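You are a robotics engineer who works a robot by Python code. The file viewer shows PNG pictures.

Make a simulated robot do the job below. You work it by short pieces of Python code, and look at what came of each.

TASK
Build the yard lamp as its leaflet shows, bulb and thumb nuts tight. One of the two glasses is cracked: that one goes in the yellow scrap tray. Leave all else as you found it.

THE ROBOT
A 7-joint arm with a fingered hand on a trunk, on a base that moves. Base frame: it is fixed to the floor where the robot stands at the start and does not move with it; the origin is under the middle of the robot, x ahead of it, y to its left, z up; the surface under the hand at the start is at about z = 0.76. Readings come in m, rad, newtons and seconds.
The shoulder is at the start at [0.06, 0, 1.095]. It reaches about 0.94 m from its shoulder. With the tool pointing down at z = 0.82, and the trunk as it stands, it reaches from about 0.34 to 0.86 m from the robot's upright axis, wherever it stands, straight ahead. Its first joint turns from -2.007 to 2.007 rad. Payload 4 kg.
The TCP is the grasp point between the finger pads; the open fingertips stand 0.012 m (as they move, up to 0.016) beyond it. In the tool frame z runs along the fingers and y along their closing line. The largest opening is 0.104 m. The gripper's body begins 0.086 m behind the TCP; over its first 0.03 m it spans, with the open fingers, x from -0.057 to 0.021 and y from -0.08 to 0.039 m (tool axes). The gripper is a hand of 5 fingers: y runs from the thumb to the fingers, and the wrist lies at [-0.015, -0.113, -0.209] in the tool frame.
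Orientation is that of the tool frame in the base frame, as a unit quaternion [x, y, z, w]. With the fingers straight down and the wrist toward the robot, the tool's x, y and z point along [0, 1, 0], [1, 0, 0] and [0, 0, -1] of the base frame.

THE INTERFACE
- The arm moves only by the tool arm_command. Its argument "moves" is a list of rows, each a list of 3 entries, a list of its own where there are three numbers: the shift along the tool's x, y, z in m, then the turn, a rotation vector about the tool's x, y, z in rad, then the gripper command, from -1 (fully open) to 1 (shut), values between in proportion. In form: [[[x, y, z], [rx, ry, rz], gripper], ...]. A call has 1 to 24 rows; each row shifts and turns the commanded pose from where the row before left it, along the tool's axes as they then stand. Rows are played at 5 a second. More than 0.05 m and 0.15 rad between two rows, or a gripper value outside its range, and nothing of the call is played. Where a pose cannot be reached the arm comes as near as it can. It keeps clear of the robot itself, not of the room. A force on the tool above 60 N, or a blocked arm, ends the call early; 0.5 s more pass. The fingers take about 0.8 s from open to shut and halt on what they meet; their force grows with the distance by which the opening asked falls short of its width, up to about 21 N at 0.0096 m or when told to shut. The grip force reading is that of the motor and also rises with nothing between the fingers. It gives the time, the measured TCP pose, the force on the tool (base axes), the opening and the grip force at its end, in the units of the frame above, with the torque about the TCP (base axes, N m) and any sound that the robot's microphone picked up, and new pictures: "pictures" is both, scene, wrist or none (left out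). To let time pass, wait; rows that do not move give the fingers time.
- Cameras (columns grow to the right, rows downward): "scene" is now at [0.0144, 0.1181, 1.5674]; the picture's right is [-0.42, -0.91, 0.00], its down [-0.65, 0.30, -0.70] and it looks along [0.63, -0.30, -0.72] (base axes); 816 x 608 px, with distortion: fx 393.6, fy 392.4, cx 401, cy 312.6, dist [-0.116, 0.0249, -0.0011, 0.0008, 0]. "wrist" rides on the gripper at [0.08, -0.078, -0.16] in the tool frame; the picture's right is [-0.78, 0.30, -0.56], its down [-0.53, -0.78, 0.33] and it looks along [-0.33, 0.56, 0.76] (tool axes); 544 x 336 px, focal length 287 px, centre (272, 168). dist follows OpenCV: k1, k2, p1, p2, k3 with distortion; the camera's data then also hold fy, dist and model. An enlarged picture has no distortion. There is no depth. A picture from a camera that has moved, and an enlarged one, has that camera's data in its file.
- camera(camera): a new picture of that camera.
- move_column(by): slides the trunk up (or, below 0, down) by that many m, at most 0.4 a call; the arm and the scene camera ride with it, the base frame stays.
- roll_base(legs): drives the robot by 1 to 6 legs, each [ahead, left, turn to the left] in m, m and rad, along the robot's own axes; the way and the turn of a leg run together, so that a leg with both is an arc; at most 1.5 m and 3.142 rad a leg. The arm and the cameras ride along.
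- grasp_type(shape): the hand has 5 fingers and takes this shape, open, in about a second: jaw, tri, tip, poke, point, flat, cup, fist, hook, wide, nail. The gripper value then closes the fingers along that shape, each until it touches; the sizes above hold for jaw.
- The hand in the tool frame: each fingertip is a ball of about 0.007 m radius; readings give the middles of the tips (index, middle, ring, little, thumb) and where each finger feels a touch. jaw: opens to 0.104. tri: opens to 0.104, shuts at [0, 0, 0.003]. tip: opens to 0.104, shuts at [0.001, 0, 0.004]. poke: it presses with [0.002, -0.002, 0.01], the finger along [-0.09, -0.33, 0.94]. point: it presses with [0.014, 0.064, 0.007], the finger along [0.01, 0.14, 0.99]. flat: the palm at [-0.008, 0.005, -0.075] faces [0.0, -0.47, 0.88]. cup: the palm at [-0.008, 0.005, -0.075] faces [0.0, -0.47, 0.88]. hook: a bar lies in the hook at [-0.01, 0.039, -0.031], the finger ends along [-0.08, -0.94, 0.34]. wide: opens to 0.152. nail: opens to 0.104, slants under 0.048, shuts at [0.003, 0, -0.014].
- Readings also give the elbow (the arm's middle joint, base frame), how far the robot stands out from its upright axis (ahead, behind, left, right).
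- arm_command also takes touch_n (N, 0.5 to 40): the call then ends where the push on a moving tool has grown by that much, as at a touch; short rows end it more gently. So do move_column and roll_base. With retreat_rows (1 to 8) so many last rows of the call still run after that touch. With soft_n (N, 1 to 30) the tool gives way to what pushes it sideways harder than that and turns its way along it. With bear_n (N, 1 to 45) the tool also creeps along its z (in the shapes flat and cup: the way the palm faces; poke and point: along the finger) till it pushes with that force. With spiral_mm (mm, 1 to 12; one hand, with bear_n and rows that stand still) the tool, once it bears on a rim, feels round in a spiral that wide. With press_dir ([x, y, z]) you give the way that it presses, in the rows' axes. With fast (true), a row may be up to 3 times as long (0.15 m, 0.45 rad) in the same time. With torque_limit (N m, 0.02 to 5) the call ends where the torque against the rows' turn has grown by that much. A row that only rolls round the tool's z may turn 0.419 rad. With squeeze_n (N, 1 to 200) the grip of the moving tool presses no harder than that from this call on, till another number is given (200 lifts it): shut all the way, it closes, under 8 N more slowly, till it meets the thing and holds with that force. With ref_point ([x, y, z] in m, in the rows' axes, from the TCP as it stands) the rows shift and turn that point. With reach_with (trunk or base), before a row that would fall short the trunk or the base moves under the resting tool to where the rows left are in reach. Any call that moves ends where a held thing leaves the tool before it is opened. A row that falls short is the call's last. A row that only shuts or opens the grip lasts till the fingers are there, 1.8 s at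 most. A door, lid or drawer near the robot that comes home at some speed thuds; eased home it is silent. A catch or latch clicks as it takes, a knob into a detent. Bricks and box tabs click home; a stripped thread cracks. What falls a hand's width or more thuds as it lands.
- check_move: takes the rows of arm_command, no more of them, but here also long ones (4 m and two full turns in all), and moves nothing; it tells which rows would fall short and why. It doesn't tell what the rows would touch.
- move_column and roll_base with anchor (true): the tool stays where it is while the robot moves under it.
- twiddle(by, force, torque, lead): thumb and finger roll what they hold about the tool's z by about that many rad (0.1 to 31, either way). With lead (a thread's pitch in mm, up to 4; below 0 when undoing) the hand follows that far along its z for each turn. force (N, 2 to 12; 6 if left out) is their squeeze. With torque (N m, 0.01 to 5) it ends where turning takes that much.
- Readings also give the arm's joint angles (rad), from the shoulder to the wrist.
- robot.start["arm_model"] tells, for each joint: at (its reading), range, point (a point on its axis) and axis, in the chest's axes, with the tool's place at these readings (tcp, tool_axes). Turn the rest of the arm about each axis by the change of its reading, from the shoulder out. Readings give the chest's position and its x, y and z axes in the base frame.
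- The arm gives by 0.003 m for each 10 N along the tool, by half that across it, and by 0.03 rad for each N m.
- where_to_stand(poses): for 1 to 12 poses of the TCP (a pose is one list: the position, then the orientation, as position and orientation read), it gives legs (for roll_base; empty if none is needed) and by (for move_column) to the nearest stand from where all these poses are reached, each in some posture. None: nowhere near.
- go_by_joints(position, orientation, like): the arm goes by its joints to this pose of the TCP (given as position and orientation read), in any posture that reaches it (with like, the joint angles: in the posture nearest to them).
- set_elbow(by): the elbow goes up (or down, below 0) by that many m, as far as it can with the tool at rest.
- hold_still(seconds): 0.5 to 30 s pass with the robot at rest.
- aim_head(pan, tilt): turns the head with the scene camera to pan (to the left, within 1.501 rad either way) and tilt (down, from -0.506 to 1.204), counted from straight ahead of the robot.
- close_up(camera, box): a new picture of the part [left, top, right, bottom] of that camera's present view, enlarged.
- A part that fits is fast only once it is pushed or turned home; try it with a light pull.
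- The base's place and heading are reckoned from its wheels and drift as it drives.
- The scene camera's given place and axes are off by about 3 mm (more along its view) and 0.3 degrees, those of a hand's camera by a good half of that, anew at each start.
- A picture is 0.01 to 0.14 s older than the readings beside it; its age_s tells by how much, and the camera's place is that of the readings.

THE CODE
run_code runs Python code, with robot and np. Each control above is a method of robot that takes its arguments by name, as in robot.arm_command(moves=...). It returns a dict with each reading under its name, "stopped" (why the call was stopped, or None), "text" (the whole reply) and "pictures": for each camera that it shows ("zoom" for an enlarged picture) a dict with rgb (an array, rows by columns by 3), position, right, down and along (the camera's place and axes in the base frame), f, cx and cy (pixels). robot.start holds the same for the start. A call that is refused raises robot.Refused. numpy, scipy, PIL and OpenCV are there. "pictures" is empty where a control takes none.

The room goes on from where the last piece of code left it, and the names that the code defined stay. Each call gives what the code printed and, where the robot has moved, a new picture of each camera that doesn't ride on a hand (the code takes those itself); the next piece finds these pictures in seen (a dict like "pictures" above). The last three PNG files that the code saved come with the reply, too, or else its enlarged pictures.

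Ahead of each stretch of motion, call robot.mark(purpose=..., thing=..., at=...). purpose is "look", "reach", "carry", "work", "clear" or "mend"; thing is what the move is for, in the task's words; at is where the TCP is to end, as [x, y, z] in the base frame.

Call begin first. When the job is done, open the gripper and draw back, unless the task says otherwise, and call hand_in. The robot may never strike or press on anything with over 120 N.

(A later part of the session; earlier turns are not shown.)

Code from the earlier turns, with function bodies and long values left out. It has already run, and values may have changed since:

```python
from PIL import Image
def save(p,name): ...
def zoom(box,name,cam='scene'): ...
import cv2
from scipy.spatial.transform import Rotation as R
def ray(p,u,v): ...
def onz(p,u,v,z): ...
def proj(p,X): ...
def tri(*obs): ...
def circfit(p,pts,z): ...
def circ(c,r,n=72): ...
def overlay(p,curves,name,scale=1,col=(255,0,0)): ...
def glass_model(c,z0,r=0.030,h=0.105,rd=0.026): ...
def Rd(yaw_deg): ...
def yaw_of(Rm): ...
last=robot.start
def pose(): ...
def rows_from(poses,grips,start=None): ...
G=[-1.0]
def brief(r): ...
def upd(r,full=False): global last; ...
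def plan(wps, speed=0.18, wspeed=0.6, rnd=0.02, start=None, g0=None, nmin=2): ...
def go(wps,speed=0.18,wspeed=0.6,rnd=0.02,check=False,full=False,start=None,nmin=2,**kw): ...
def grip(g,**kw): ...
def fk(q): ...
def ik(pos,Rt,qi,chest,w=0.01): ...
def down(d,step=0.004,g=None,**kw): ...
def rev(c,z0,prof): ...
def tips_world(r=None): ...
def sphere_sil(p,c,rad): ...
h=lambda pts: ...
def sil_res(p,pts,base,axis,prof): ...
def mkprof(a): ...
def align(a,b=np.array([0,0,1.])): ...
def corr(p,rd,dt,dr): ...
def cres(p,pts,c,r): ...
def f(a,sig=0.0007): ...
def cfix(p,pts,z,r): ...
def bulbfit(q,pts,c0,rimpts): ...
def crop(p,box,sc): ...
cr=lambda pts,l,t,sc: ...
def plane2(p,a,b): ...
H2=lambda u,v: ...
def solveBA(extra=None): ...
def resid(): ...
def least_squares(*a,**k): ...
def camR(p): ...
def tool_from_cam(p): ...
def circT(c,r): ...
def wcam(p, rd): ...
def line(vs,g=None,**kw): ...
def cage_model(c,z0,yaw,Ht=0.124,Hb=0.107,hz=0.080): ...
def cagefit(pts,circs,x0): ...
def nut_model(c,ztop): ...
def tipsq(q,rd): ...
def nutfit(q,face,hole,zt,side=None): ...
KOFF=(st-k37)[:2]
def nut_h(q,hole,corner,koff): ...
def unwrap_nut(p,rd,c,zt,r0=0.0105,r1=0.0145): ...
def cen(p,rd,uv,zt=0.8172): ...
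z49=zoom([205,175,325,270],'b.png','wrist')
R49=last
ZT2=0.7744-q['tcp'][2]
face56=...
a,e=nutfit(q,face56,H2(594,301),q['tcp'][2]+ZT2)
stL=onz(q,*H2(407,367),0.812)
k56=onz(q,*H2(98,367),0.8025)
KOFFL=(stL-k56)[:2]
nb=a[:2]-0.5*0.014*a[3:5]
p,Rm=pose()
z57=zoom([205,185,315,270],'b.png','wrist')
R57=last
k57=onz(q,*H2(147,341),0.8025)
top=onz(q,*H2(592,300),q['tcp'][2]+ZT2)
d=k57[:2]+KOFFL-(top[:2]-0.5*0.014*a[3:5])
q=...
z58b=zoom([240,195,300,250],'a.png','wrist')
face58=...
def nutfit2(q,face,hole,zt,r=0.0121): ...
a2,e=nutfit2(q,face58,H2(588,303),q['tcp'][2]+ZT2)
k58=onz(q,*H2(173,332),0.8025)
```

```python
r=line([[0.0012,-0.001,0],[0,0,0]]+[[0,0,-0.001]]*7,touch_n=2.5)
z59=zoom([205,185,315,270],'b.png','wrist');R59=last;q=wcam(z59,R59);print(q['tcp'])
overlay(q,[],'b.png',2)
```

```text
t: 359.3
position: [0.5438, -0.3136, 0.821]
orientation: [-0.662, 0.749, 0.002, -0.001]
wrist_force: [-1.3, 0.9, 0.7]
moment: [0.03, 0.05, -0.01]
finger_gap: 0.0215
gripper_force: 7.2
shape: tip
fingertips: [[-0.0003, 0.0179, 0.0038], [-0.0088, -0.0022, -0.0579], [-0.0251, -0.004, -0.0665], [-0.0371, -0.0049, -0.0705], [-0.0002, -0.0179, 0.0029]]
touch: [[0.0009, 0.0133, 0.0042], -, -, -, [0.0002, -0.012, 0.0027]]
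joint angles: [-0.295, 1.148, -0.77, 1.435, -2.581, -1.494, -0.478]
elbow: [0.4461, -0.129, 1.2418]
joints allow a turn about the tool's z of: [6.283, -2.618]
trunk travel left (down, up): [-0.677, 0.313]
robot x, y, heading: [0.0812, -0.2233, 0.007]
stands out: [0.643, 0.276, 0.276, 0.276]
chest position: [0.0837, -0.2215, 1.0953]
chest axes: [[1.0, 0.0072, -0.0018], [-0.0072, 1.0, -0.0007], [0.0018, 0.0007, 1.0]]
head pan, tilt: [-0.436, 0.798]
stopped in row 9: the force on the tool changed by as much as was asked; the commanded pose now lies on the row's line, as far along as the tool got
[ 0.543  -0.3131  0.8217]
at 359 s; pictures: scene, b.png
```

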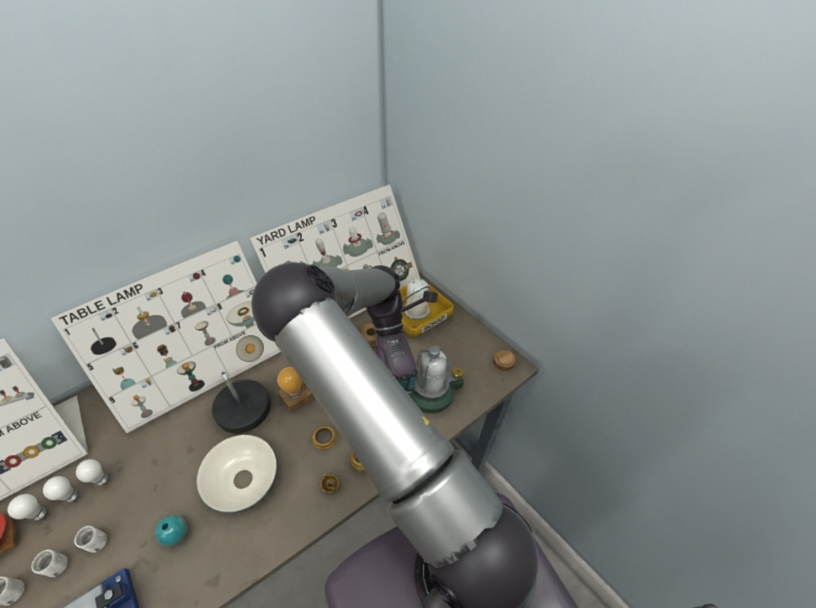

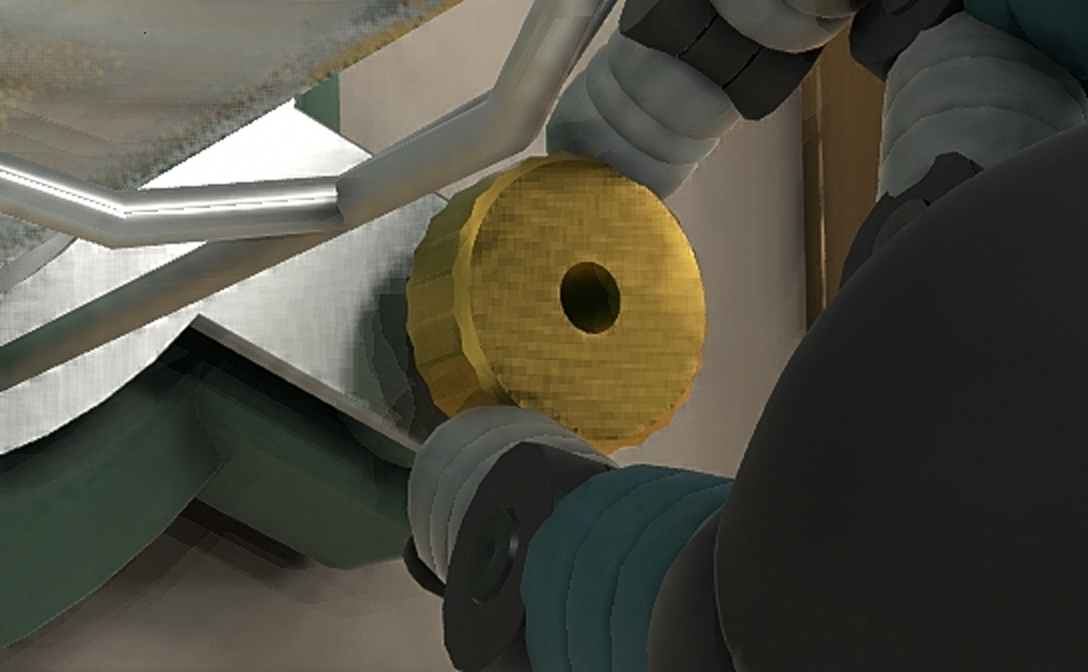

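```python
print(nut_h(q,(590,297),(199,314),KOFFL))
robot.mark(purpose='work',thing='second thumb nut, screwed down',at=[0.543,-0.3138,0.816])
r=upd(robot.twiddle(by=12.6,force=5,torque=0.06,lead=1.25),True)
z60=zoom([205,185,315,270],'b.png','wrist');R60=last;q=wcam(z60,R60);print(q['tcp'])
overlay(q,[],'b.png',2)
```

```text
(np.float64(0.82133), np.float64(0.00019), array([0.0008, 0.001 , 0.0004]))
t: 395.3
position: [0.5437, -0.3139, 0.8189]
orientation: [-0.662, 0.749, 0.001, 0.0]
wrist_force: [-0.4, -0.4, 0.1]
moment: [-0.01, 0.02, 0.03]
finger_gap: 0.0239
gripper_force: 0.1
shape: tip
fingertips: [[0.0083, 0.0207, 0.0042], [-0.0095, -0.0025, -0.051], [-0.0244, -0.0046, -0.0606], [-0.0368, -0.006, -0.0646], [-0.0083, -0.0203, 0.0037]]
joint angles: [-0.293, 1.152, -0.768, 1.435, -2.58, -1.491, -0.476]
elbow: [0.4462, -0.1262, 1.2403]
trunk travel left (down, up): [-0.677, 0.313]
robot x, y, heading: [0.0812, -0.2233, 0.007]
stands out: [0.643, 0.276, 0.276, 0.276]
chest position: [0.0839, -0.2216, 1.0953]
chest axes: [[1.0, 0.0072, -0.0019], [-0.0072, 1.0, -0.0007], [0.0019, 0.0007, 1.0]]
head pan, tilt: [-0.436, 0.798]
fingers rolled: 12.601
strokes: 18
[ 0.543  -0.3131  0.8199]
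at 395 s; pictures: scene, b.png
```

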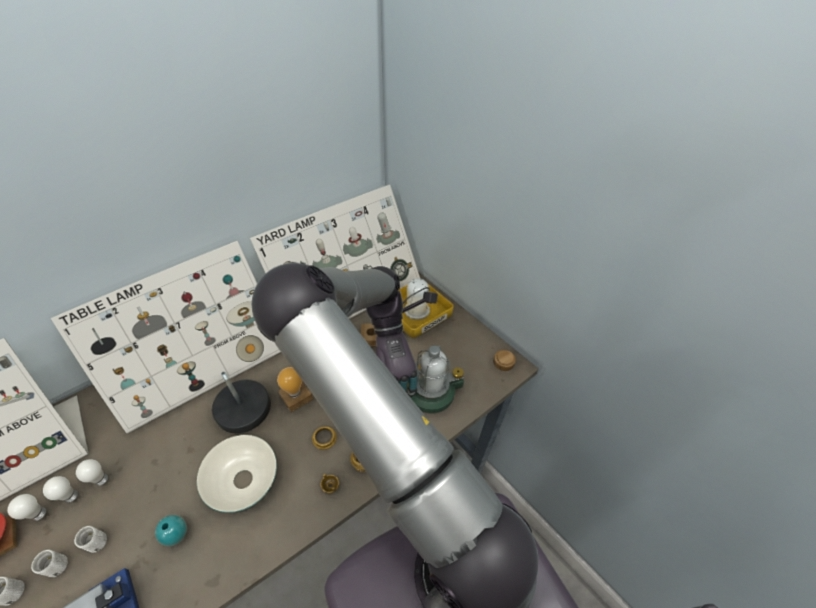

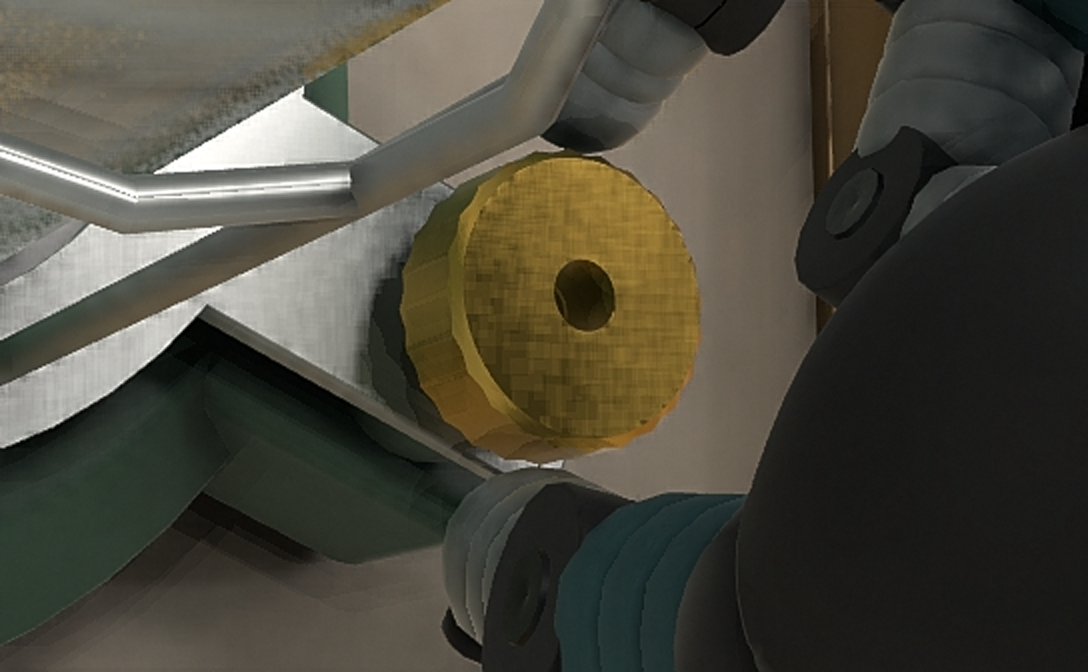

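```python
print(nut_h(q,(585,295),(208,305),KOFFL))
r=upd(robot.twiddle(by=13.5,force=5,torque=0.06,lead=1.25),True)
z61=zoom([205,185,315,270],'b.png','wrist');R61=last;q=wcam(z61,R61);print(q['tcp'])
overlay(q,[],'b.png',2)
```

```text
(np.float64(0.81869), np.float64(0.00023), array([0.0009, 0.0013, 0.0012]))
t: 427.6
position: [0.5435, -0.314, 0.8161]
orientation: [-0.662, 0.749, 0.001, 0.0]
wrist_force: [-0.3, 0.0, 0.0]
mean force: [1.1, -0.07, 0.42]
moment: [0.0, -0.01, 0.01]
finger_gap: 0.0296
gripper_force: 0.0
shape: tip
fingertips: [[-0.0004, 0.023, 0.0042], [-0.008, -0.002, -0.0489], [-0.0251, -0.006, -0.0566], [-0.036, -0.0069, -0.0645], [0.0012, -0.0225, 0.0031]]
joint angles: [-0.293, 1.157, -0.766, 1.435, -2.578, -1.487, -0.476]
elbow: [0.4483, -0.1273, 1.2371]
trunk travel left (down, up): [-0.677, 0.313]
robot x, y, heading: [0.0813, -0.2233, 0.007]
stands out: [0.642, 0.276, 0.276, 0.276]
chest position: [0.0839, -0.2215, 1.0953]
chest axes: [[1.0, 0.0071, -0.0019], [-0.0071, 1.0, -0.0007], [0.0019, 0.0007, 1.0]]
head pan, tilt: [-0.436, 0.798]
fingers rolled: 11.118
strokes: 15
stopped: the twist at the wrist rose to the torque asked for
[ 0.5422 -0.3129  0.8169]
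at 428 s; pictures: scene, b.png
```

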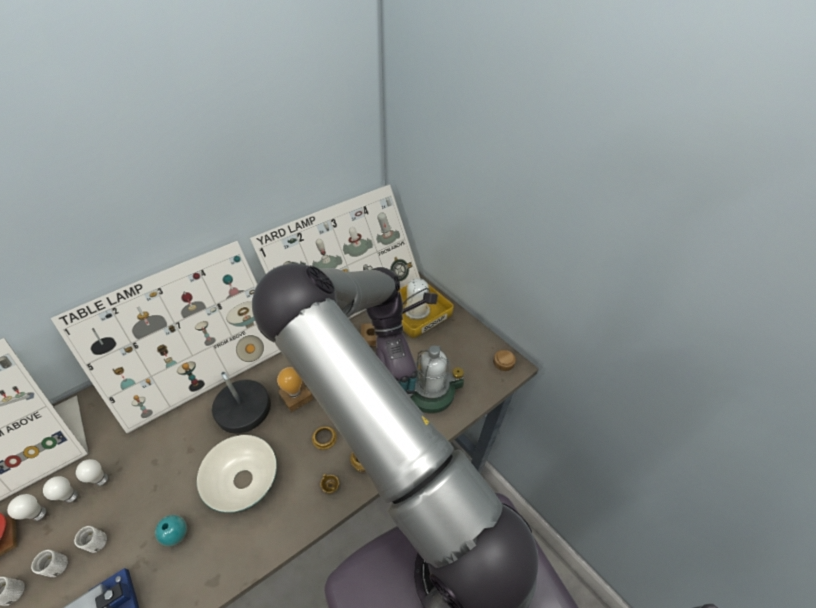

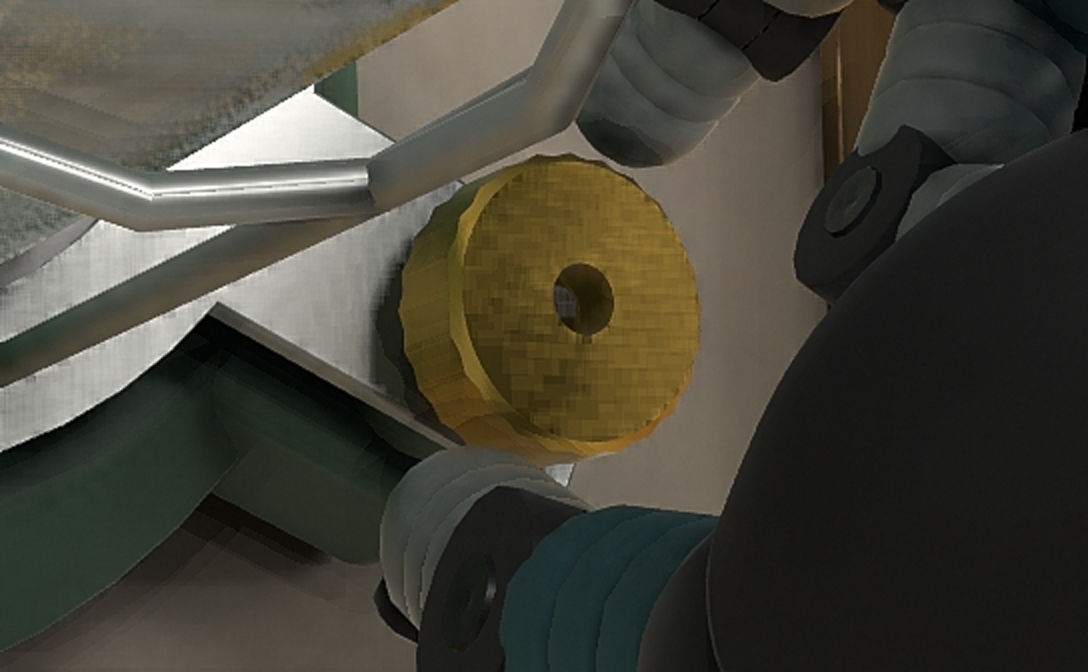

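```python
nh=nut_h(q,(583,299),(218,301),KOFFL);print(nh)
r=upd(robot.grasp_type(shape='tri'),False);G[0]=-1
p,Rm=pose()
c=p+Rm.apply([nh[2][0],nh[2][1],0])
t=c+Rd(187).apply([0,0.0002,0]);t[2]=p[2]-0.0008
r=go([(t,Rd(187),0.27)],speed=0.02,wspeed=0.35,full=True)
z62=zoom([205,175,325,270],'b.png','wrist');R62=last;q=wcam(z62,R62);print(q['tcp'])
overlay(q,[],'b.png',2)
```

```text
(np.float64(0.81592), np.float64(0.00043), array([0.0011, 0.0008, 0.001 ]))
t 428.5 pos [0.5434, -0.3139, 0.8161] yaw 172.9 F [0.1, 0.3, -0.3] M [0.02, 0.03, -0.02] gap 0.0961 gf 0.1 stop None
t: 431.4
position: [0.5439, -0.3161, 0.8161]
orientation: [0.748, -0.664, 0.004, 0.001]
wrist_force: [-0.4, 0.2, -0.9]
moment: [0.05, 0.03, -0.01]
finger_gap: 0.0394
gripper_force: 0.0
shape: tri
fingertips: [[0.009, 0.0252, 0.0043], [-0.009, 0.0263, 0.0041], [-0.0253, -0.0071, -0.0552], [-0.0361, -0.0081, -0.0618], [0.0, -0.0273, 0.003]]
joint angles: [-0.415, 1.21, -0.885, 1.471, -2.573, -1.442, -0.7]
elbow: [0.444, -0.0862, 1.2193]
joints allow a turn about the tool's z of: [6.283, -2.443]
trunk travel left (down, up): [-0.677, 0.313]
robot x, y, heading: [0.0812, -0.2233, 0.007]
stands out: [0.637, 0.276, 0.276, 0.276]
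chest position: [0.0838, -0.2214, 1.0957]
chest axes: [[1.0, 0.0072, -0.0019], [-0.0072, 1.0, -0.0008], [0.0019, 0.0008, 1.0]]
head pan, tilt: [-0.436, 0.798]
[ 0.543  -0.3156  0.8159]
at 431 s; pictures: scene, b.png
```

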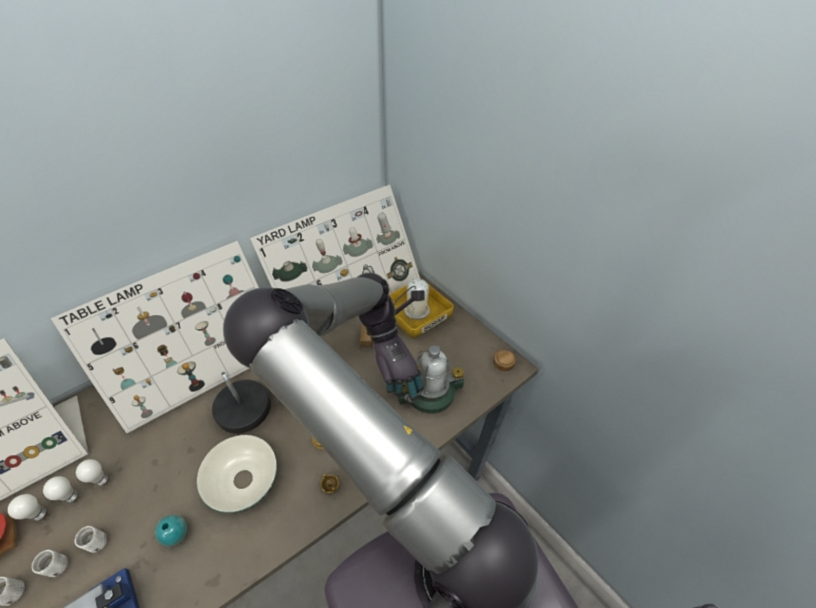

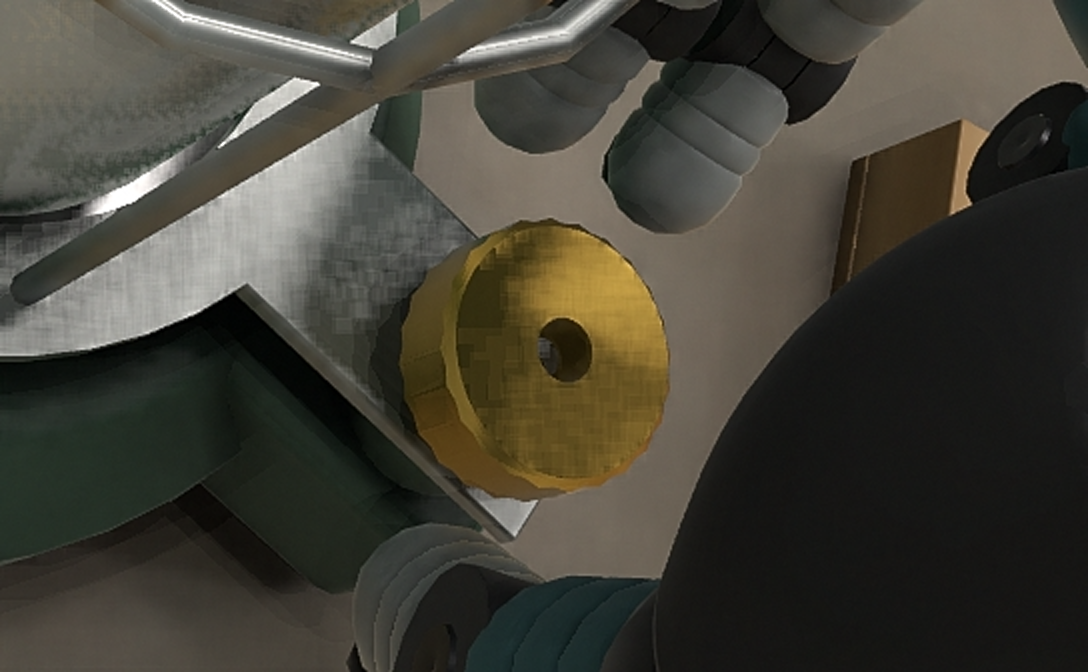

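```python
r=upd(robot.arm_command(moves=[[[0,0,0.0005],[0,0,0],1.0]]+[[[0,0,0],[0,0,0],1.0]]*8,squeeze_n=20),True);G[0]=1.0
z63=zoom([205,175,325,270],'a.png','wrist');R63=last
lim=float(np.clip(0.27-r['moment'][2],0.24,0.33))
r=upd(robot.arm_command(moves=[[[0,0,0],[0,0,0.05],1.0]]*12,torque_limit=lim),True)
z64=zoom([205,175,325,270],'b.png','wrist');R64=last
overlay(z63,[],'a.png',2);overlay(z64,[],'b.png',2)
s64=zoom([375,340,475,415],'c.png')
```

```text
t: 434.2
position: [0.5442, -0.3164, 0.8162]
orientation: [0.748, -0.664, 0.004, 0.001]
wrist_force: [1.7, -1.2, 1.1]
mean force: [0.66, -0.95, 0.04]
moment: [-0.02, 0.0, 0.04]
finger_gap: 0.0166
gripper_force: 19.7
shape: tri
fingertips: [[0.0097, 0.0139, 0.0036], [-0.0091, 0.0147, 0.0041], [-0.0247, -0.0046, -0.0651], [-0.0366, -0.0059, -0.0712], [0.0002, -0.0176, 0.0029]]
touch: [[0.0046, 0.0106, 0.004], [-0.0069, 0.0113, 0.0044], -, -, [0.0002, -0.0127, 0.0024]]
joint angles: [-0.415, 1.21, -0.885, 1.471, -2.573, -1.44, -0.7]
elbow: [0.444, -0.0862, 1.2193]
joints allow a turn about the tool's z of: [6.283, -2.443]
trunk travel left (down, up): [-0.677, 0.313]
robot x, y, heading: [0.0813, -0.2233, 0.007]
stands out: [0.637, 0.276, 0.276, 0.276]
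chest position: [0.0839, -0.2215, 1.0958]
chest axes: [[1.0, 0.0071, -0.002], [-0.0071, 1.0, -0.0007], [0.002, 0.0007, 1.0]]
head pan, tilt: [-0.436, 0.798]
t: 437.1
position: [0.5435, -0.3169, 0.816]
orientation: [-0.521, 0.853, 0.001, -0.001]
wrist_force: [0.6, -3.0, -0.1]
moment: [-0.05, 0.02, 0.13]
finger_gap: 0.0163
gripper_force: 20.0
shape: tri
fingertips: [[0.0089, 0.0132, 0.0032], [-0.0096, 0.0161, 0.0037], [-0.0247, -0.0046, -0.0651], [-0.0364, -0.0058, -0.0713], [-0.0007, -0.0166, 0.0027]]
touch: [[0.0061, 0.0088, 0.0027], [-0.0073, 0.0125, 0.0043], -, -, [-0.0023, -0.013, 0.0025]]
joint angles: [-0.269, 1.222, -0.881, 1.428, -2.332, -1.604, -0.326]
elbow: [0.4577, -0.1297, 1.2143]
joints allow a turn about the tool's z of: [6.283, -2.967]
trunk travel left (down, up): [-0.677, 0.313]
robot x, y, heading: [0.0812, -0.2233, 0.007]
stands out: [0.634, 0.276, 0.276, 0.276]
chest position: [0.084, -0.222, 1.0957]
chest axes: [[1.0, 0.0071, -0.0021], [-0.0071, 1.0, -0.0003], [0.0021, 0.0003, 1.0]]
head pan, tilt: [-0.436, 0.798]
at 437 s; pictures: scene, a.png, b.png, c.png
```

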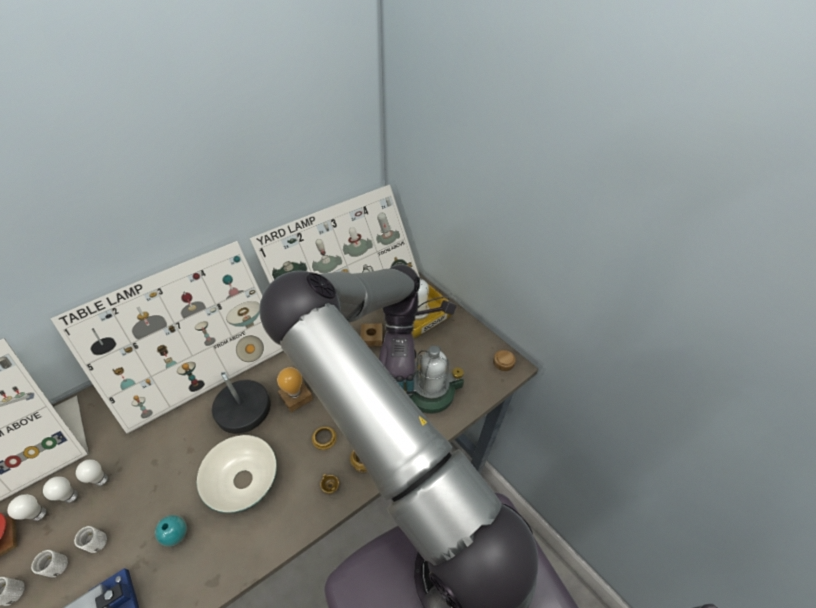

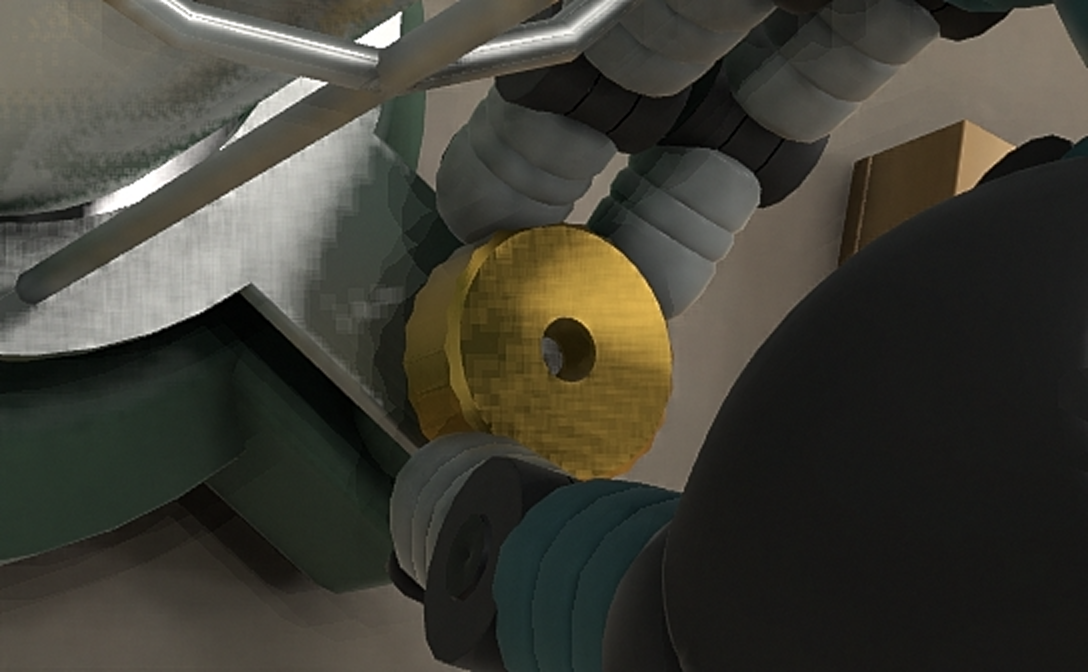

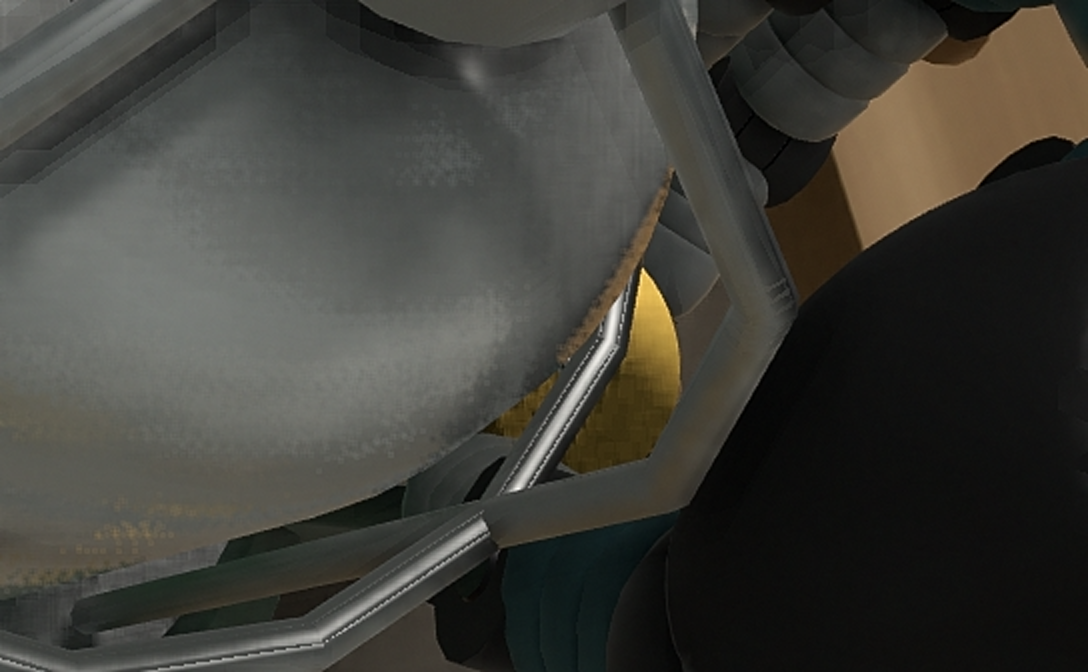

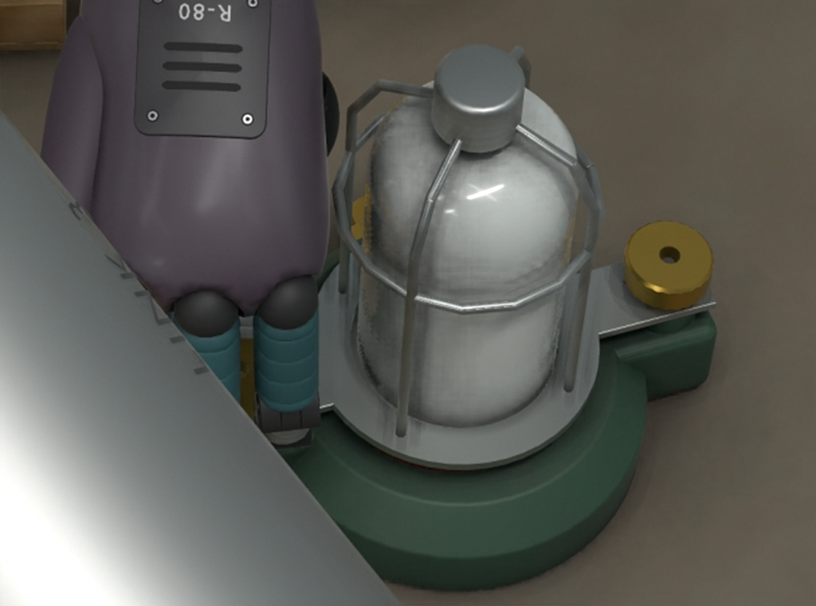

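```python
def stroke(n=12,target=0.27):
    global R_pre,z_pre
    r=upd(robot.arm_command(moves=[[[0,0,0],[0,0,0],0.27]]+[[[0,0,0],[0,0,-w],0.27] for w in (0.08,0.15,0.15,0.14,0.08)]),False);G[0]=0.27
    z_pre=zoom([205,175,325,270],'a.png','wrist');R_pre=last;overlay(z_pre,[],'a.png',2)
    r=upd(robot.arm_command(moves=[[[0,0,0],[0,0,0],1.0]]*9,squeeze_n=20),True);G[0]=1.0
    if sum(t is not None for t in r['touch'])<3: print('grip not full');return r
    lim=float(np.clip(target-r['moment'][2],0.24,0.33))
    return upd(robot.arm_command(moves=[[[0,0,0],[0,0,0.05],1.0]]*n,torque_limit=lim),True)
r=stroke()
z65=zoom([205,175,325,270],'b.png','wrist');R65=last;overlay(z65,[],'b.png',2)
s65=zoom([375,340,475,415],'c.png')
```

```text
t 439.7 pos [0.5427, -0.3154, 0.816] yaw -172.8 F [0.5, 0.5, 0.0] M [0.03, 0.0, 0.0] gap 0.0384 gf 0.0 stop None
t: 442.7
position: [0.5446, -0.3171, 0.8165]
orientation: [0.75, -0.661, 0.001, -0.001]
wrist_force: [0.1, -1.0, 0.2]
mean force: [0.25, -0.33, 0.26]
moment: [0.05, 0.0, 0.07]
finger_gap: 0.016
gripper_force: 18.6
shape: tri
fingertips: [[0.0092, 0.0128, 0.0037], [-0.0088, 0.0149, 0.0042], [-0.0251, -0.0042, -0.0658], [-0.0365, -0.006, -0.0706], [-0.0017, -0.0191, 0.003]]
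touch: [[0.0058, 0.0088, 0.0035], [-0.0068, 0.0116, 0.0041], -, -, [0.0, -0.015, 0.0032]]
joint angles: [-0.414, 1.208, -0.883, 1.473, -2.574, -1.438, -0.707]
elbow: [0.4395, -0.0879, 1.2218]
joints allow a turn about the tool's z of: [6.283, -2.443]
trunk travel left (down, up): [-0.677, 0.313]
robot x, y, heading: [0.0812, -0.2233, 0.007]
stands out: [0.637, 0.276, 0.276, 0.276]
chest position: [0.0839, -0.2216, 1.0957]
chest axes: [[1.0, 0.0071, -0.002], [-0.0071, 1.0, -0.0007], [0.002, 0.0007, 1.0]]
head pan, tilt: [-0.436, 0.798]
t: 447.3
position: [0.5405, -0.3182, 0.8155]
orientation: [-0.52, 0.854, -0.001, -0.003]
wrist_force: [-4.2, -5.4, -0.1]
moment: [0.04, 0.03, 0.13]
finger_gap: 0.0146
gripper_force: 20.5
shape: tri
fingertips: [[0.0089, 0.0107, 0.0034], [-0.0099, 0.0154, 0.0035], [-0.0251, -0.0042, -0.0658], [-0.0365, -0.006, -0.0706], [0.0051, -0.0146, 0.0023]]
touch: [[0.0062, 0.008, 0.0042], [-0.0074, 0.0117, 0.0041], -, -, [0.0033, -0.0117, 0.002]]
joint angles: [-0.267, 1.225, -0.881, 1.426, -2.334, -1.604, -0.323]
elbow: [0.4582, -0.1314, 1.2183]
joints allow a turn about the tool's z of: [6.283, -2.967]
trunk travel left (down, up): [-0.677, 0.313]
robot x, y, heading: [0.0812, -0.2234, 0.007]
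stands out: [0.634, 0.276, 0.276, 0.276]
chest position: [0.0822, -0.2222, 1.0962]
chest axes: [[1.0, 0.007, -0.0016], [-0.007, 1.0, -0.0001], [0.0016, 0.0001, 1.0]]
head pan, tilt: [-0.436, 0.798]
at 447 s; pictures: scene, a.png, b.png, c.png
```

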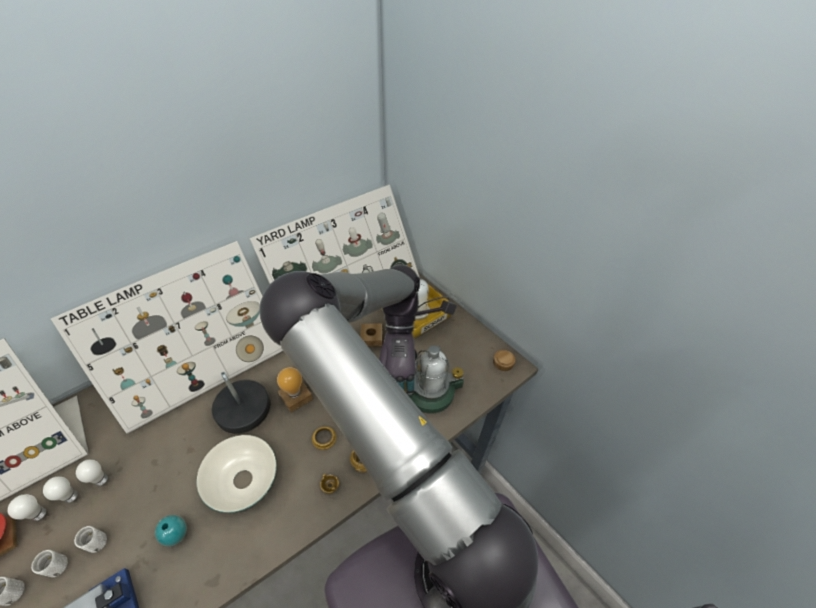

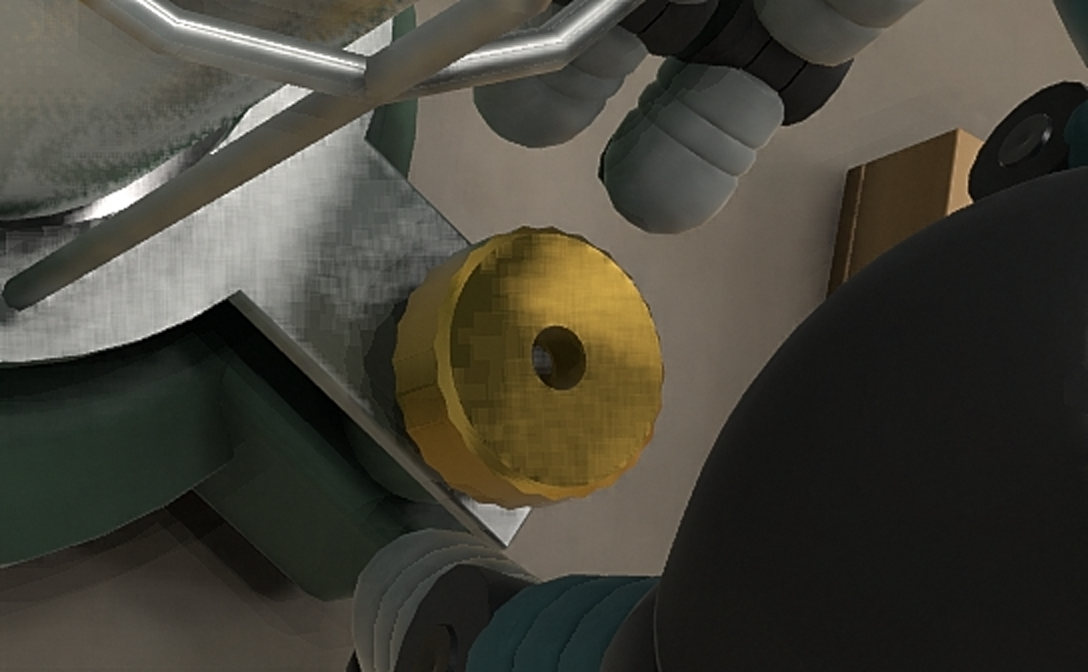

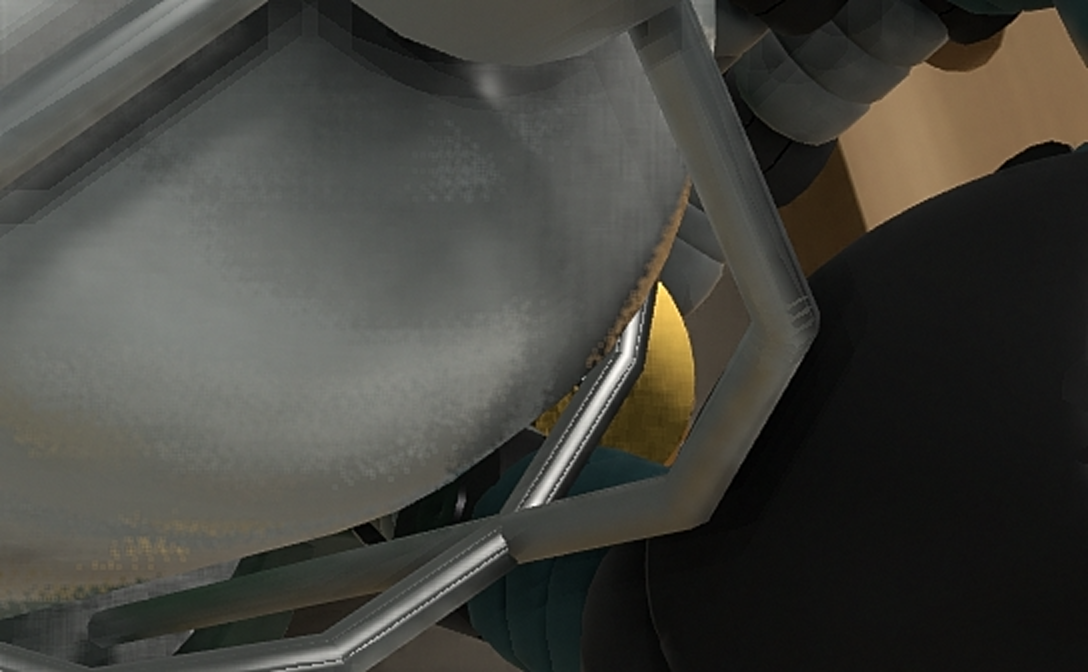

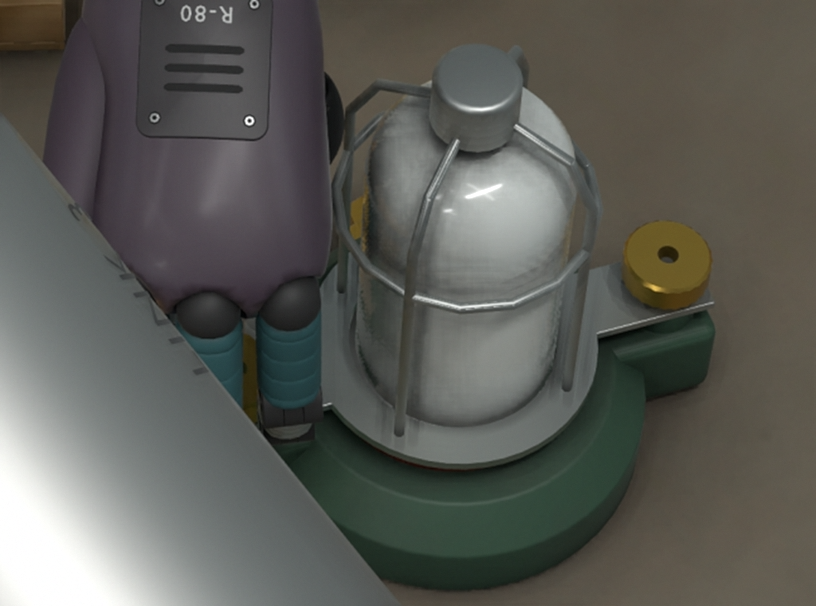

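```python
zA,RA=z_pre,R_pre
r=upd(robot.arm_command(moves=[[[0,0,0],[0,0,0],0.27]]+[[[0,0,0],[0,0,-w],0.27] for w in (0.08,0.15,0.15,0.14,0.08)]),True);G[0]=0.27
zB=zoom([205,175,325,270],'b.png','wrist');RB=last;overlay(zB,[],'b.png',2)
```

```text
t: 450.2
position: [0.5426, -0.3164, 0.8162]
orientation: [0.75, -0.662, 0.001, 0.002]
wrist_force: [0.3, -0.7, 0.5]
moment: [0.0, 0.01, 0.01]
finger_gap: 0.04
gripper_force: 0.0
shape: tri
fingertips: [[0.0086, 0.026, 0.0045], [-0.009, 0.0267, 0.0043], [-0.0247, -0.0069, -0.0559], [-0.0358, -0.0081, -0.0618], [-0.0008, -0.0276, 0.0032]]
joint angles: [-0.415, 1.208, -0.883, 1.471, -2.578, -1.443, -0.7]
elbow: [0.4396, -0.0883, 1.2232]
joints allow a turn about the tool's z of: [6.283, -2.443]
trunk travel left (down, up): [-0.677, 0.313]
robot x, y, heading: [0.0812, -0.2234, 0.007]
stands out: [0.637, 0.276, 0.276, 0.276]
chest position: [0.0837, -0.2206, 1.0971]
chest axes: [[1.0, 0.0071, -0.0018], [-0.0071, 1.0, -0.001], [0.0018, 0.001, 1.0]]
head pan, tilt: [-0.436, 0.798]
at 450 s; pictures: scene, b.png
```

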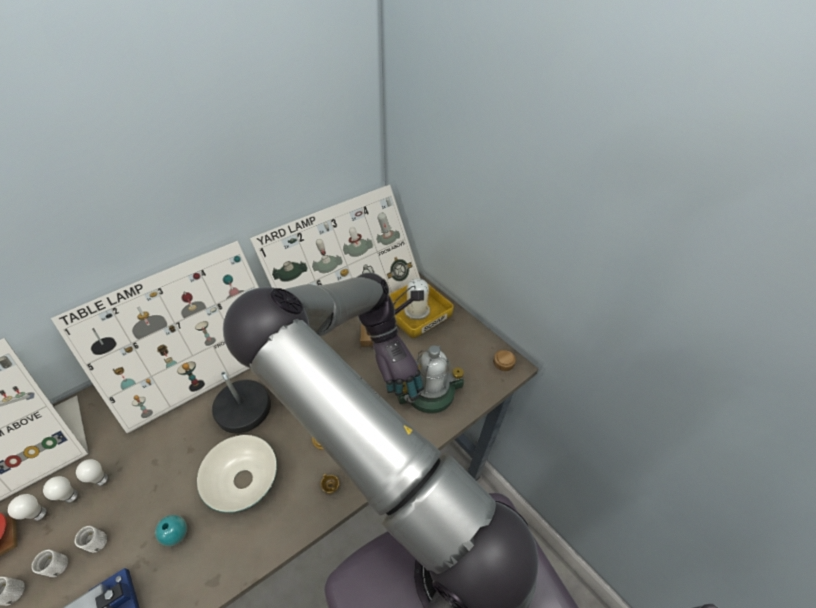

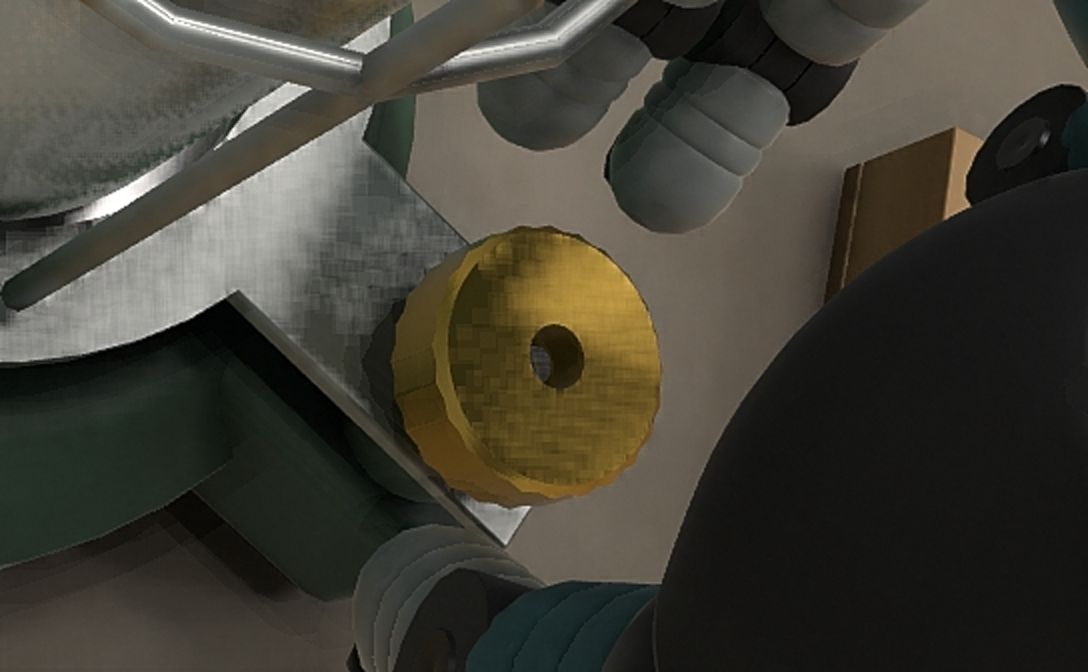

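```python
def strips(items,name='a.png',a0=720,a1=1440):
    ims=[unwrap_nut(z,rd,cen(z,rd,H2(*uv)),0.8162) for z,rd,uv in items]
    im=np.vstack(ims)[:,a0:a1]
    im=cv2.resize(im,None,fx=2,fy=2,interpolation=cv2.INTER_CUBIC)
    for x in range(0,im.shape[1],120): im[:,x]=(255,0,0)
    Image.fromarray(im).save(name)
strips([(z61,R61,(583,299)),(z62,R62,(565,350)),(zA,RA,(559,358)),(zB,RB,(557,356))],'a.png',600,1320)
for z,rd,uv,k in ((z62,R62,(565,350),(246,285)),(zA,RA,(559,358),(240,291)),(zB,RB,(557,356),(237,291))): print(nut_h(wcam(z,rd),uv,k,KOFFL))
for z,rd,uv,k in ((z49,R49,(557,348),(243,265)),):print('first nut',nut_h(wcam(z,rd),uv,k,R.from_euler('z',-3,degrees=True).apply([*KOFF,0])[:2]))
```

```text
(np.float64(0.81627), np.float64(0.0003), array([-0.0008,  0.0003, -0.0003]))
(np.float64(0.81626), np.float64(0.00022), array([-0.0006, -0.0007, -0.0002]))
(np.float64(0.81652), np.float64(0.00025), array([-0.0005, -0.0005,  0.0002]))
first nut (np.float64(0.81683), np.float64(0.0007), array([-0.    ,  0.0001, -0.0001]))
at 450 s; pictures: a.png
```

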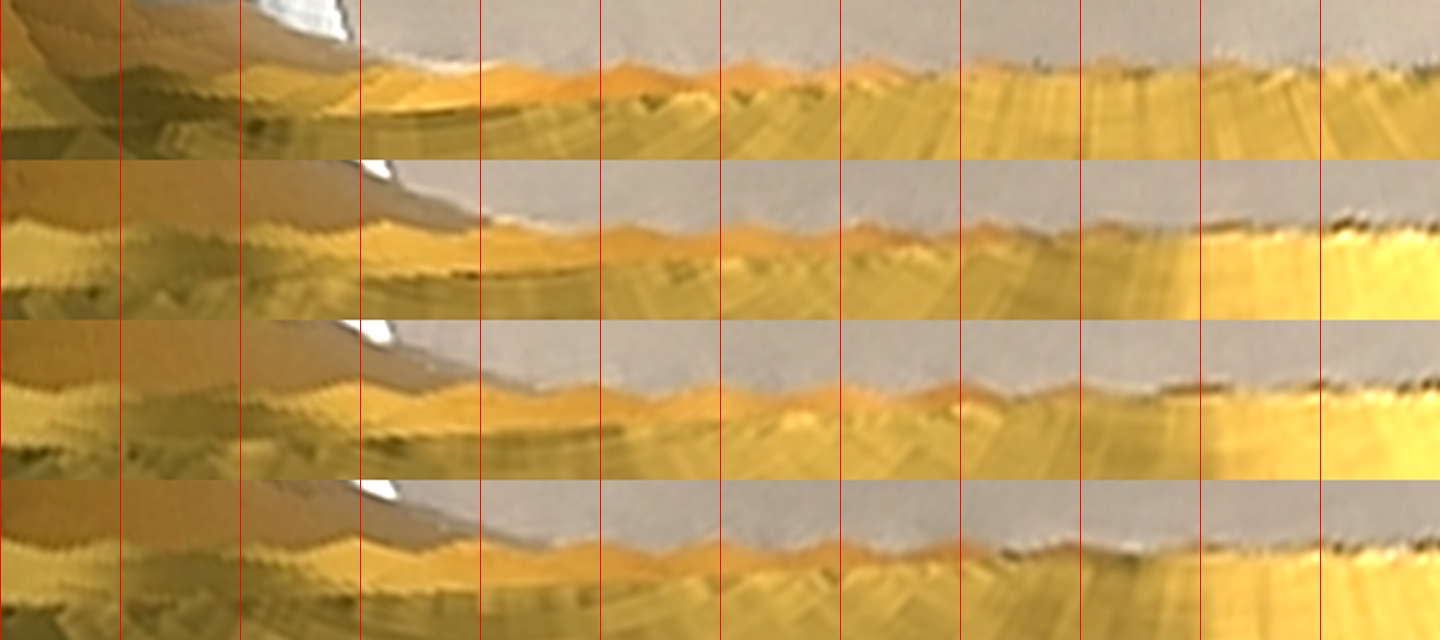

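```python
r=upd(robot.arm_command(moves=[[[-0.0008,-0.0003,0.0013],[0,0,0],0.3],[[0,0,0],[0,0,0],0.3]]+[[[0,0,0],[0,0,0],1.0]]*9,squeeze_n=21),True);G[0]=1.0
zC=zoom([205,175,325,270],'a.png','wrist');RC=last;overlay(zC,[],'a.png',2)
def step(n,w=0.04,lim=0.25):
    r=robot.arm_command(moves=[[[0,0,0],[0,0,w],1.0]]*n,torque_limit=lim);upd(r)
    print('   F tool',R.from_quat(r['orientation']).inv().apply(r['wrist_force']).round(1),'tips',[r['fingertips'][i] for i in (0,1,4)],'touch',[r['touch'][i] for i in (0,1,4)] if r.get('touch') else None);return r
r=step(6)
zD=zoom([205,175,325,270],'b.png','wrist');RD=last;overlay(zD,[],'b.png',2)
```

```text
t: 453.5
position: [0.5432, -0.3148, 0.8142]
orientation: [0.748, -0.663, 0.002, 0.004]
wrist_force: [0.4, -1.0, 0.5]
mean force: [-0.06, -0.2, 0.1]
moment: [0.0, -0.01, -0.08]
finger_gap: 0.0161
gripper_force: 21.1
shape: tri
fingertips: [[0.009, 0.0135, 0.0038], [-0.0089, 0.0146, 0.0035], [-0.0247, -0.0044, -0.0665], [-0.0375, -0.0061, -0.0703], [0.0005, -0.0185, 0.0033]]
touch: [[0.0071, 0.0105, 0.0036], [-0.0056, 0.0116, 0.0043], -, -, [-0.0002, -0.013, 0.003]]
joint angles: [-0.415, 1.213, -0.881, 1.466, -2.576, -1.445, -0.695]
elbow: [0.4414, -0.0872, 1.2172]
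joints allow a turn about the tool's z of: [6.283, -2.443]
trunk travel left (down, up): [-0.677, 0.313]
robot x, y, heading: [0.0813, -0.2233, 0.007]
stands out: [0.638, 0.276, 0.276, 0.276]
chest position: [0.0839, -0.2207, 1.0971]
chest axes: [[1.0, 0.0072, -0.0019], [-0.0072, 1.0, -0.0009], [0.0019, 0.0009, 1.0]]
head pan, tilt: [-0.436, 0.798]
t 455.3 pos [0.5427, -0.3165, 0.8142] yaw 173.7 F [1.1, -1.9, 2.0] M [0.0, 0.04, 0.14] gap 0.0154 gf 20.9 stop None
   F tool [ 1.8 -1.3 -2. ] tips [[0.0102, 0.012, 0.0033], [-0.0076, 0.0162, 0.0031], [-0.0026, -0.018, 0.0031]] touch [[0.0073, 0.0092, 0.0026], [-0.0062, 0.0116, 0.0038], [-0.0027, -0.0133, 0.0029]]
at 455 s; pictures: scene, a.png, b.png
```

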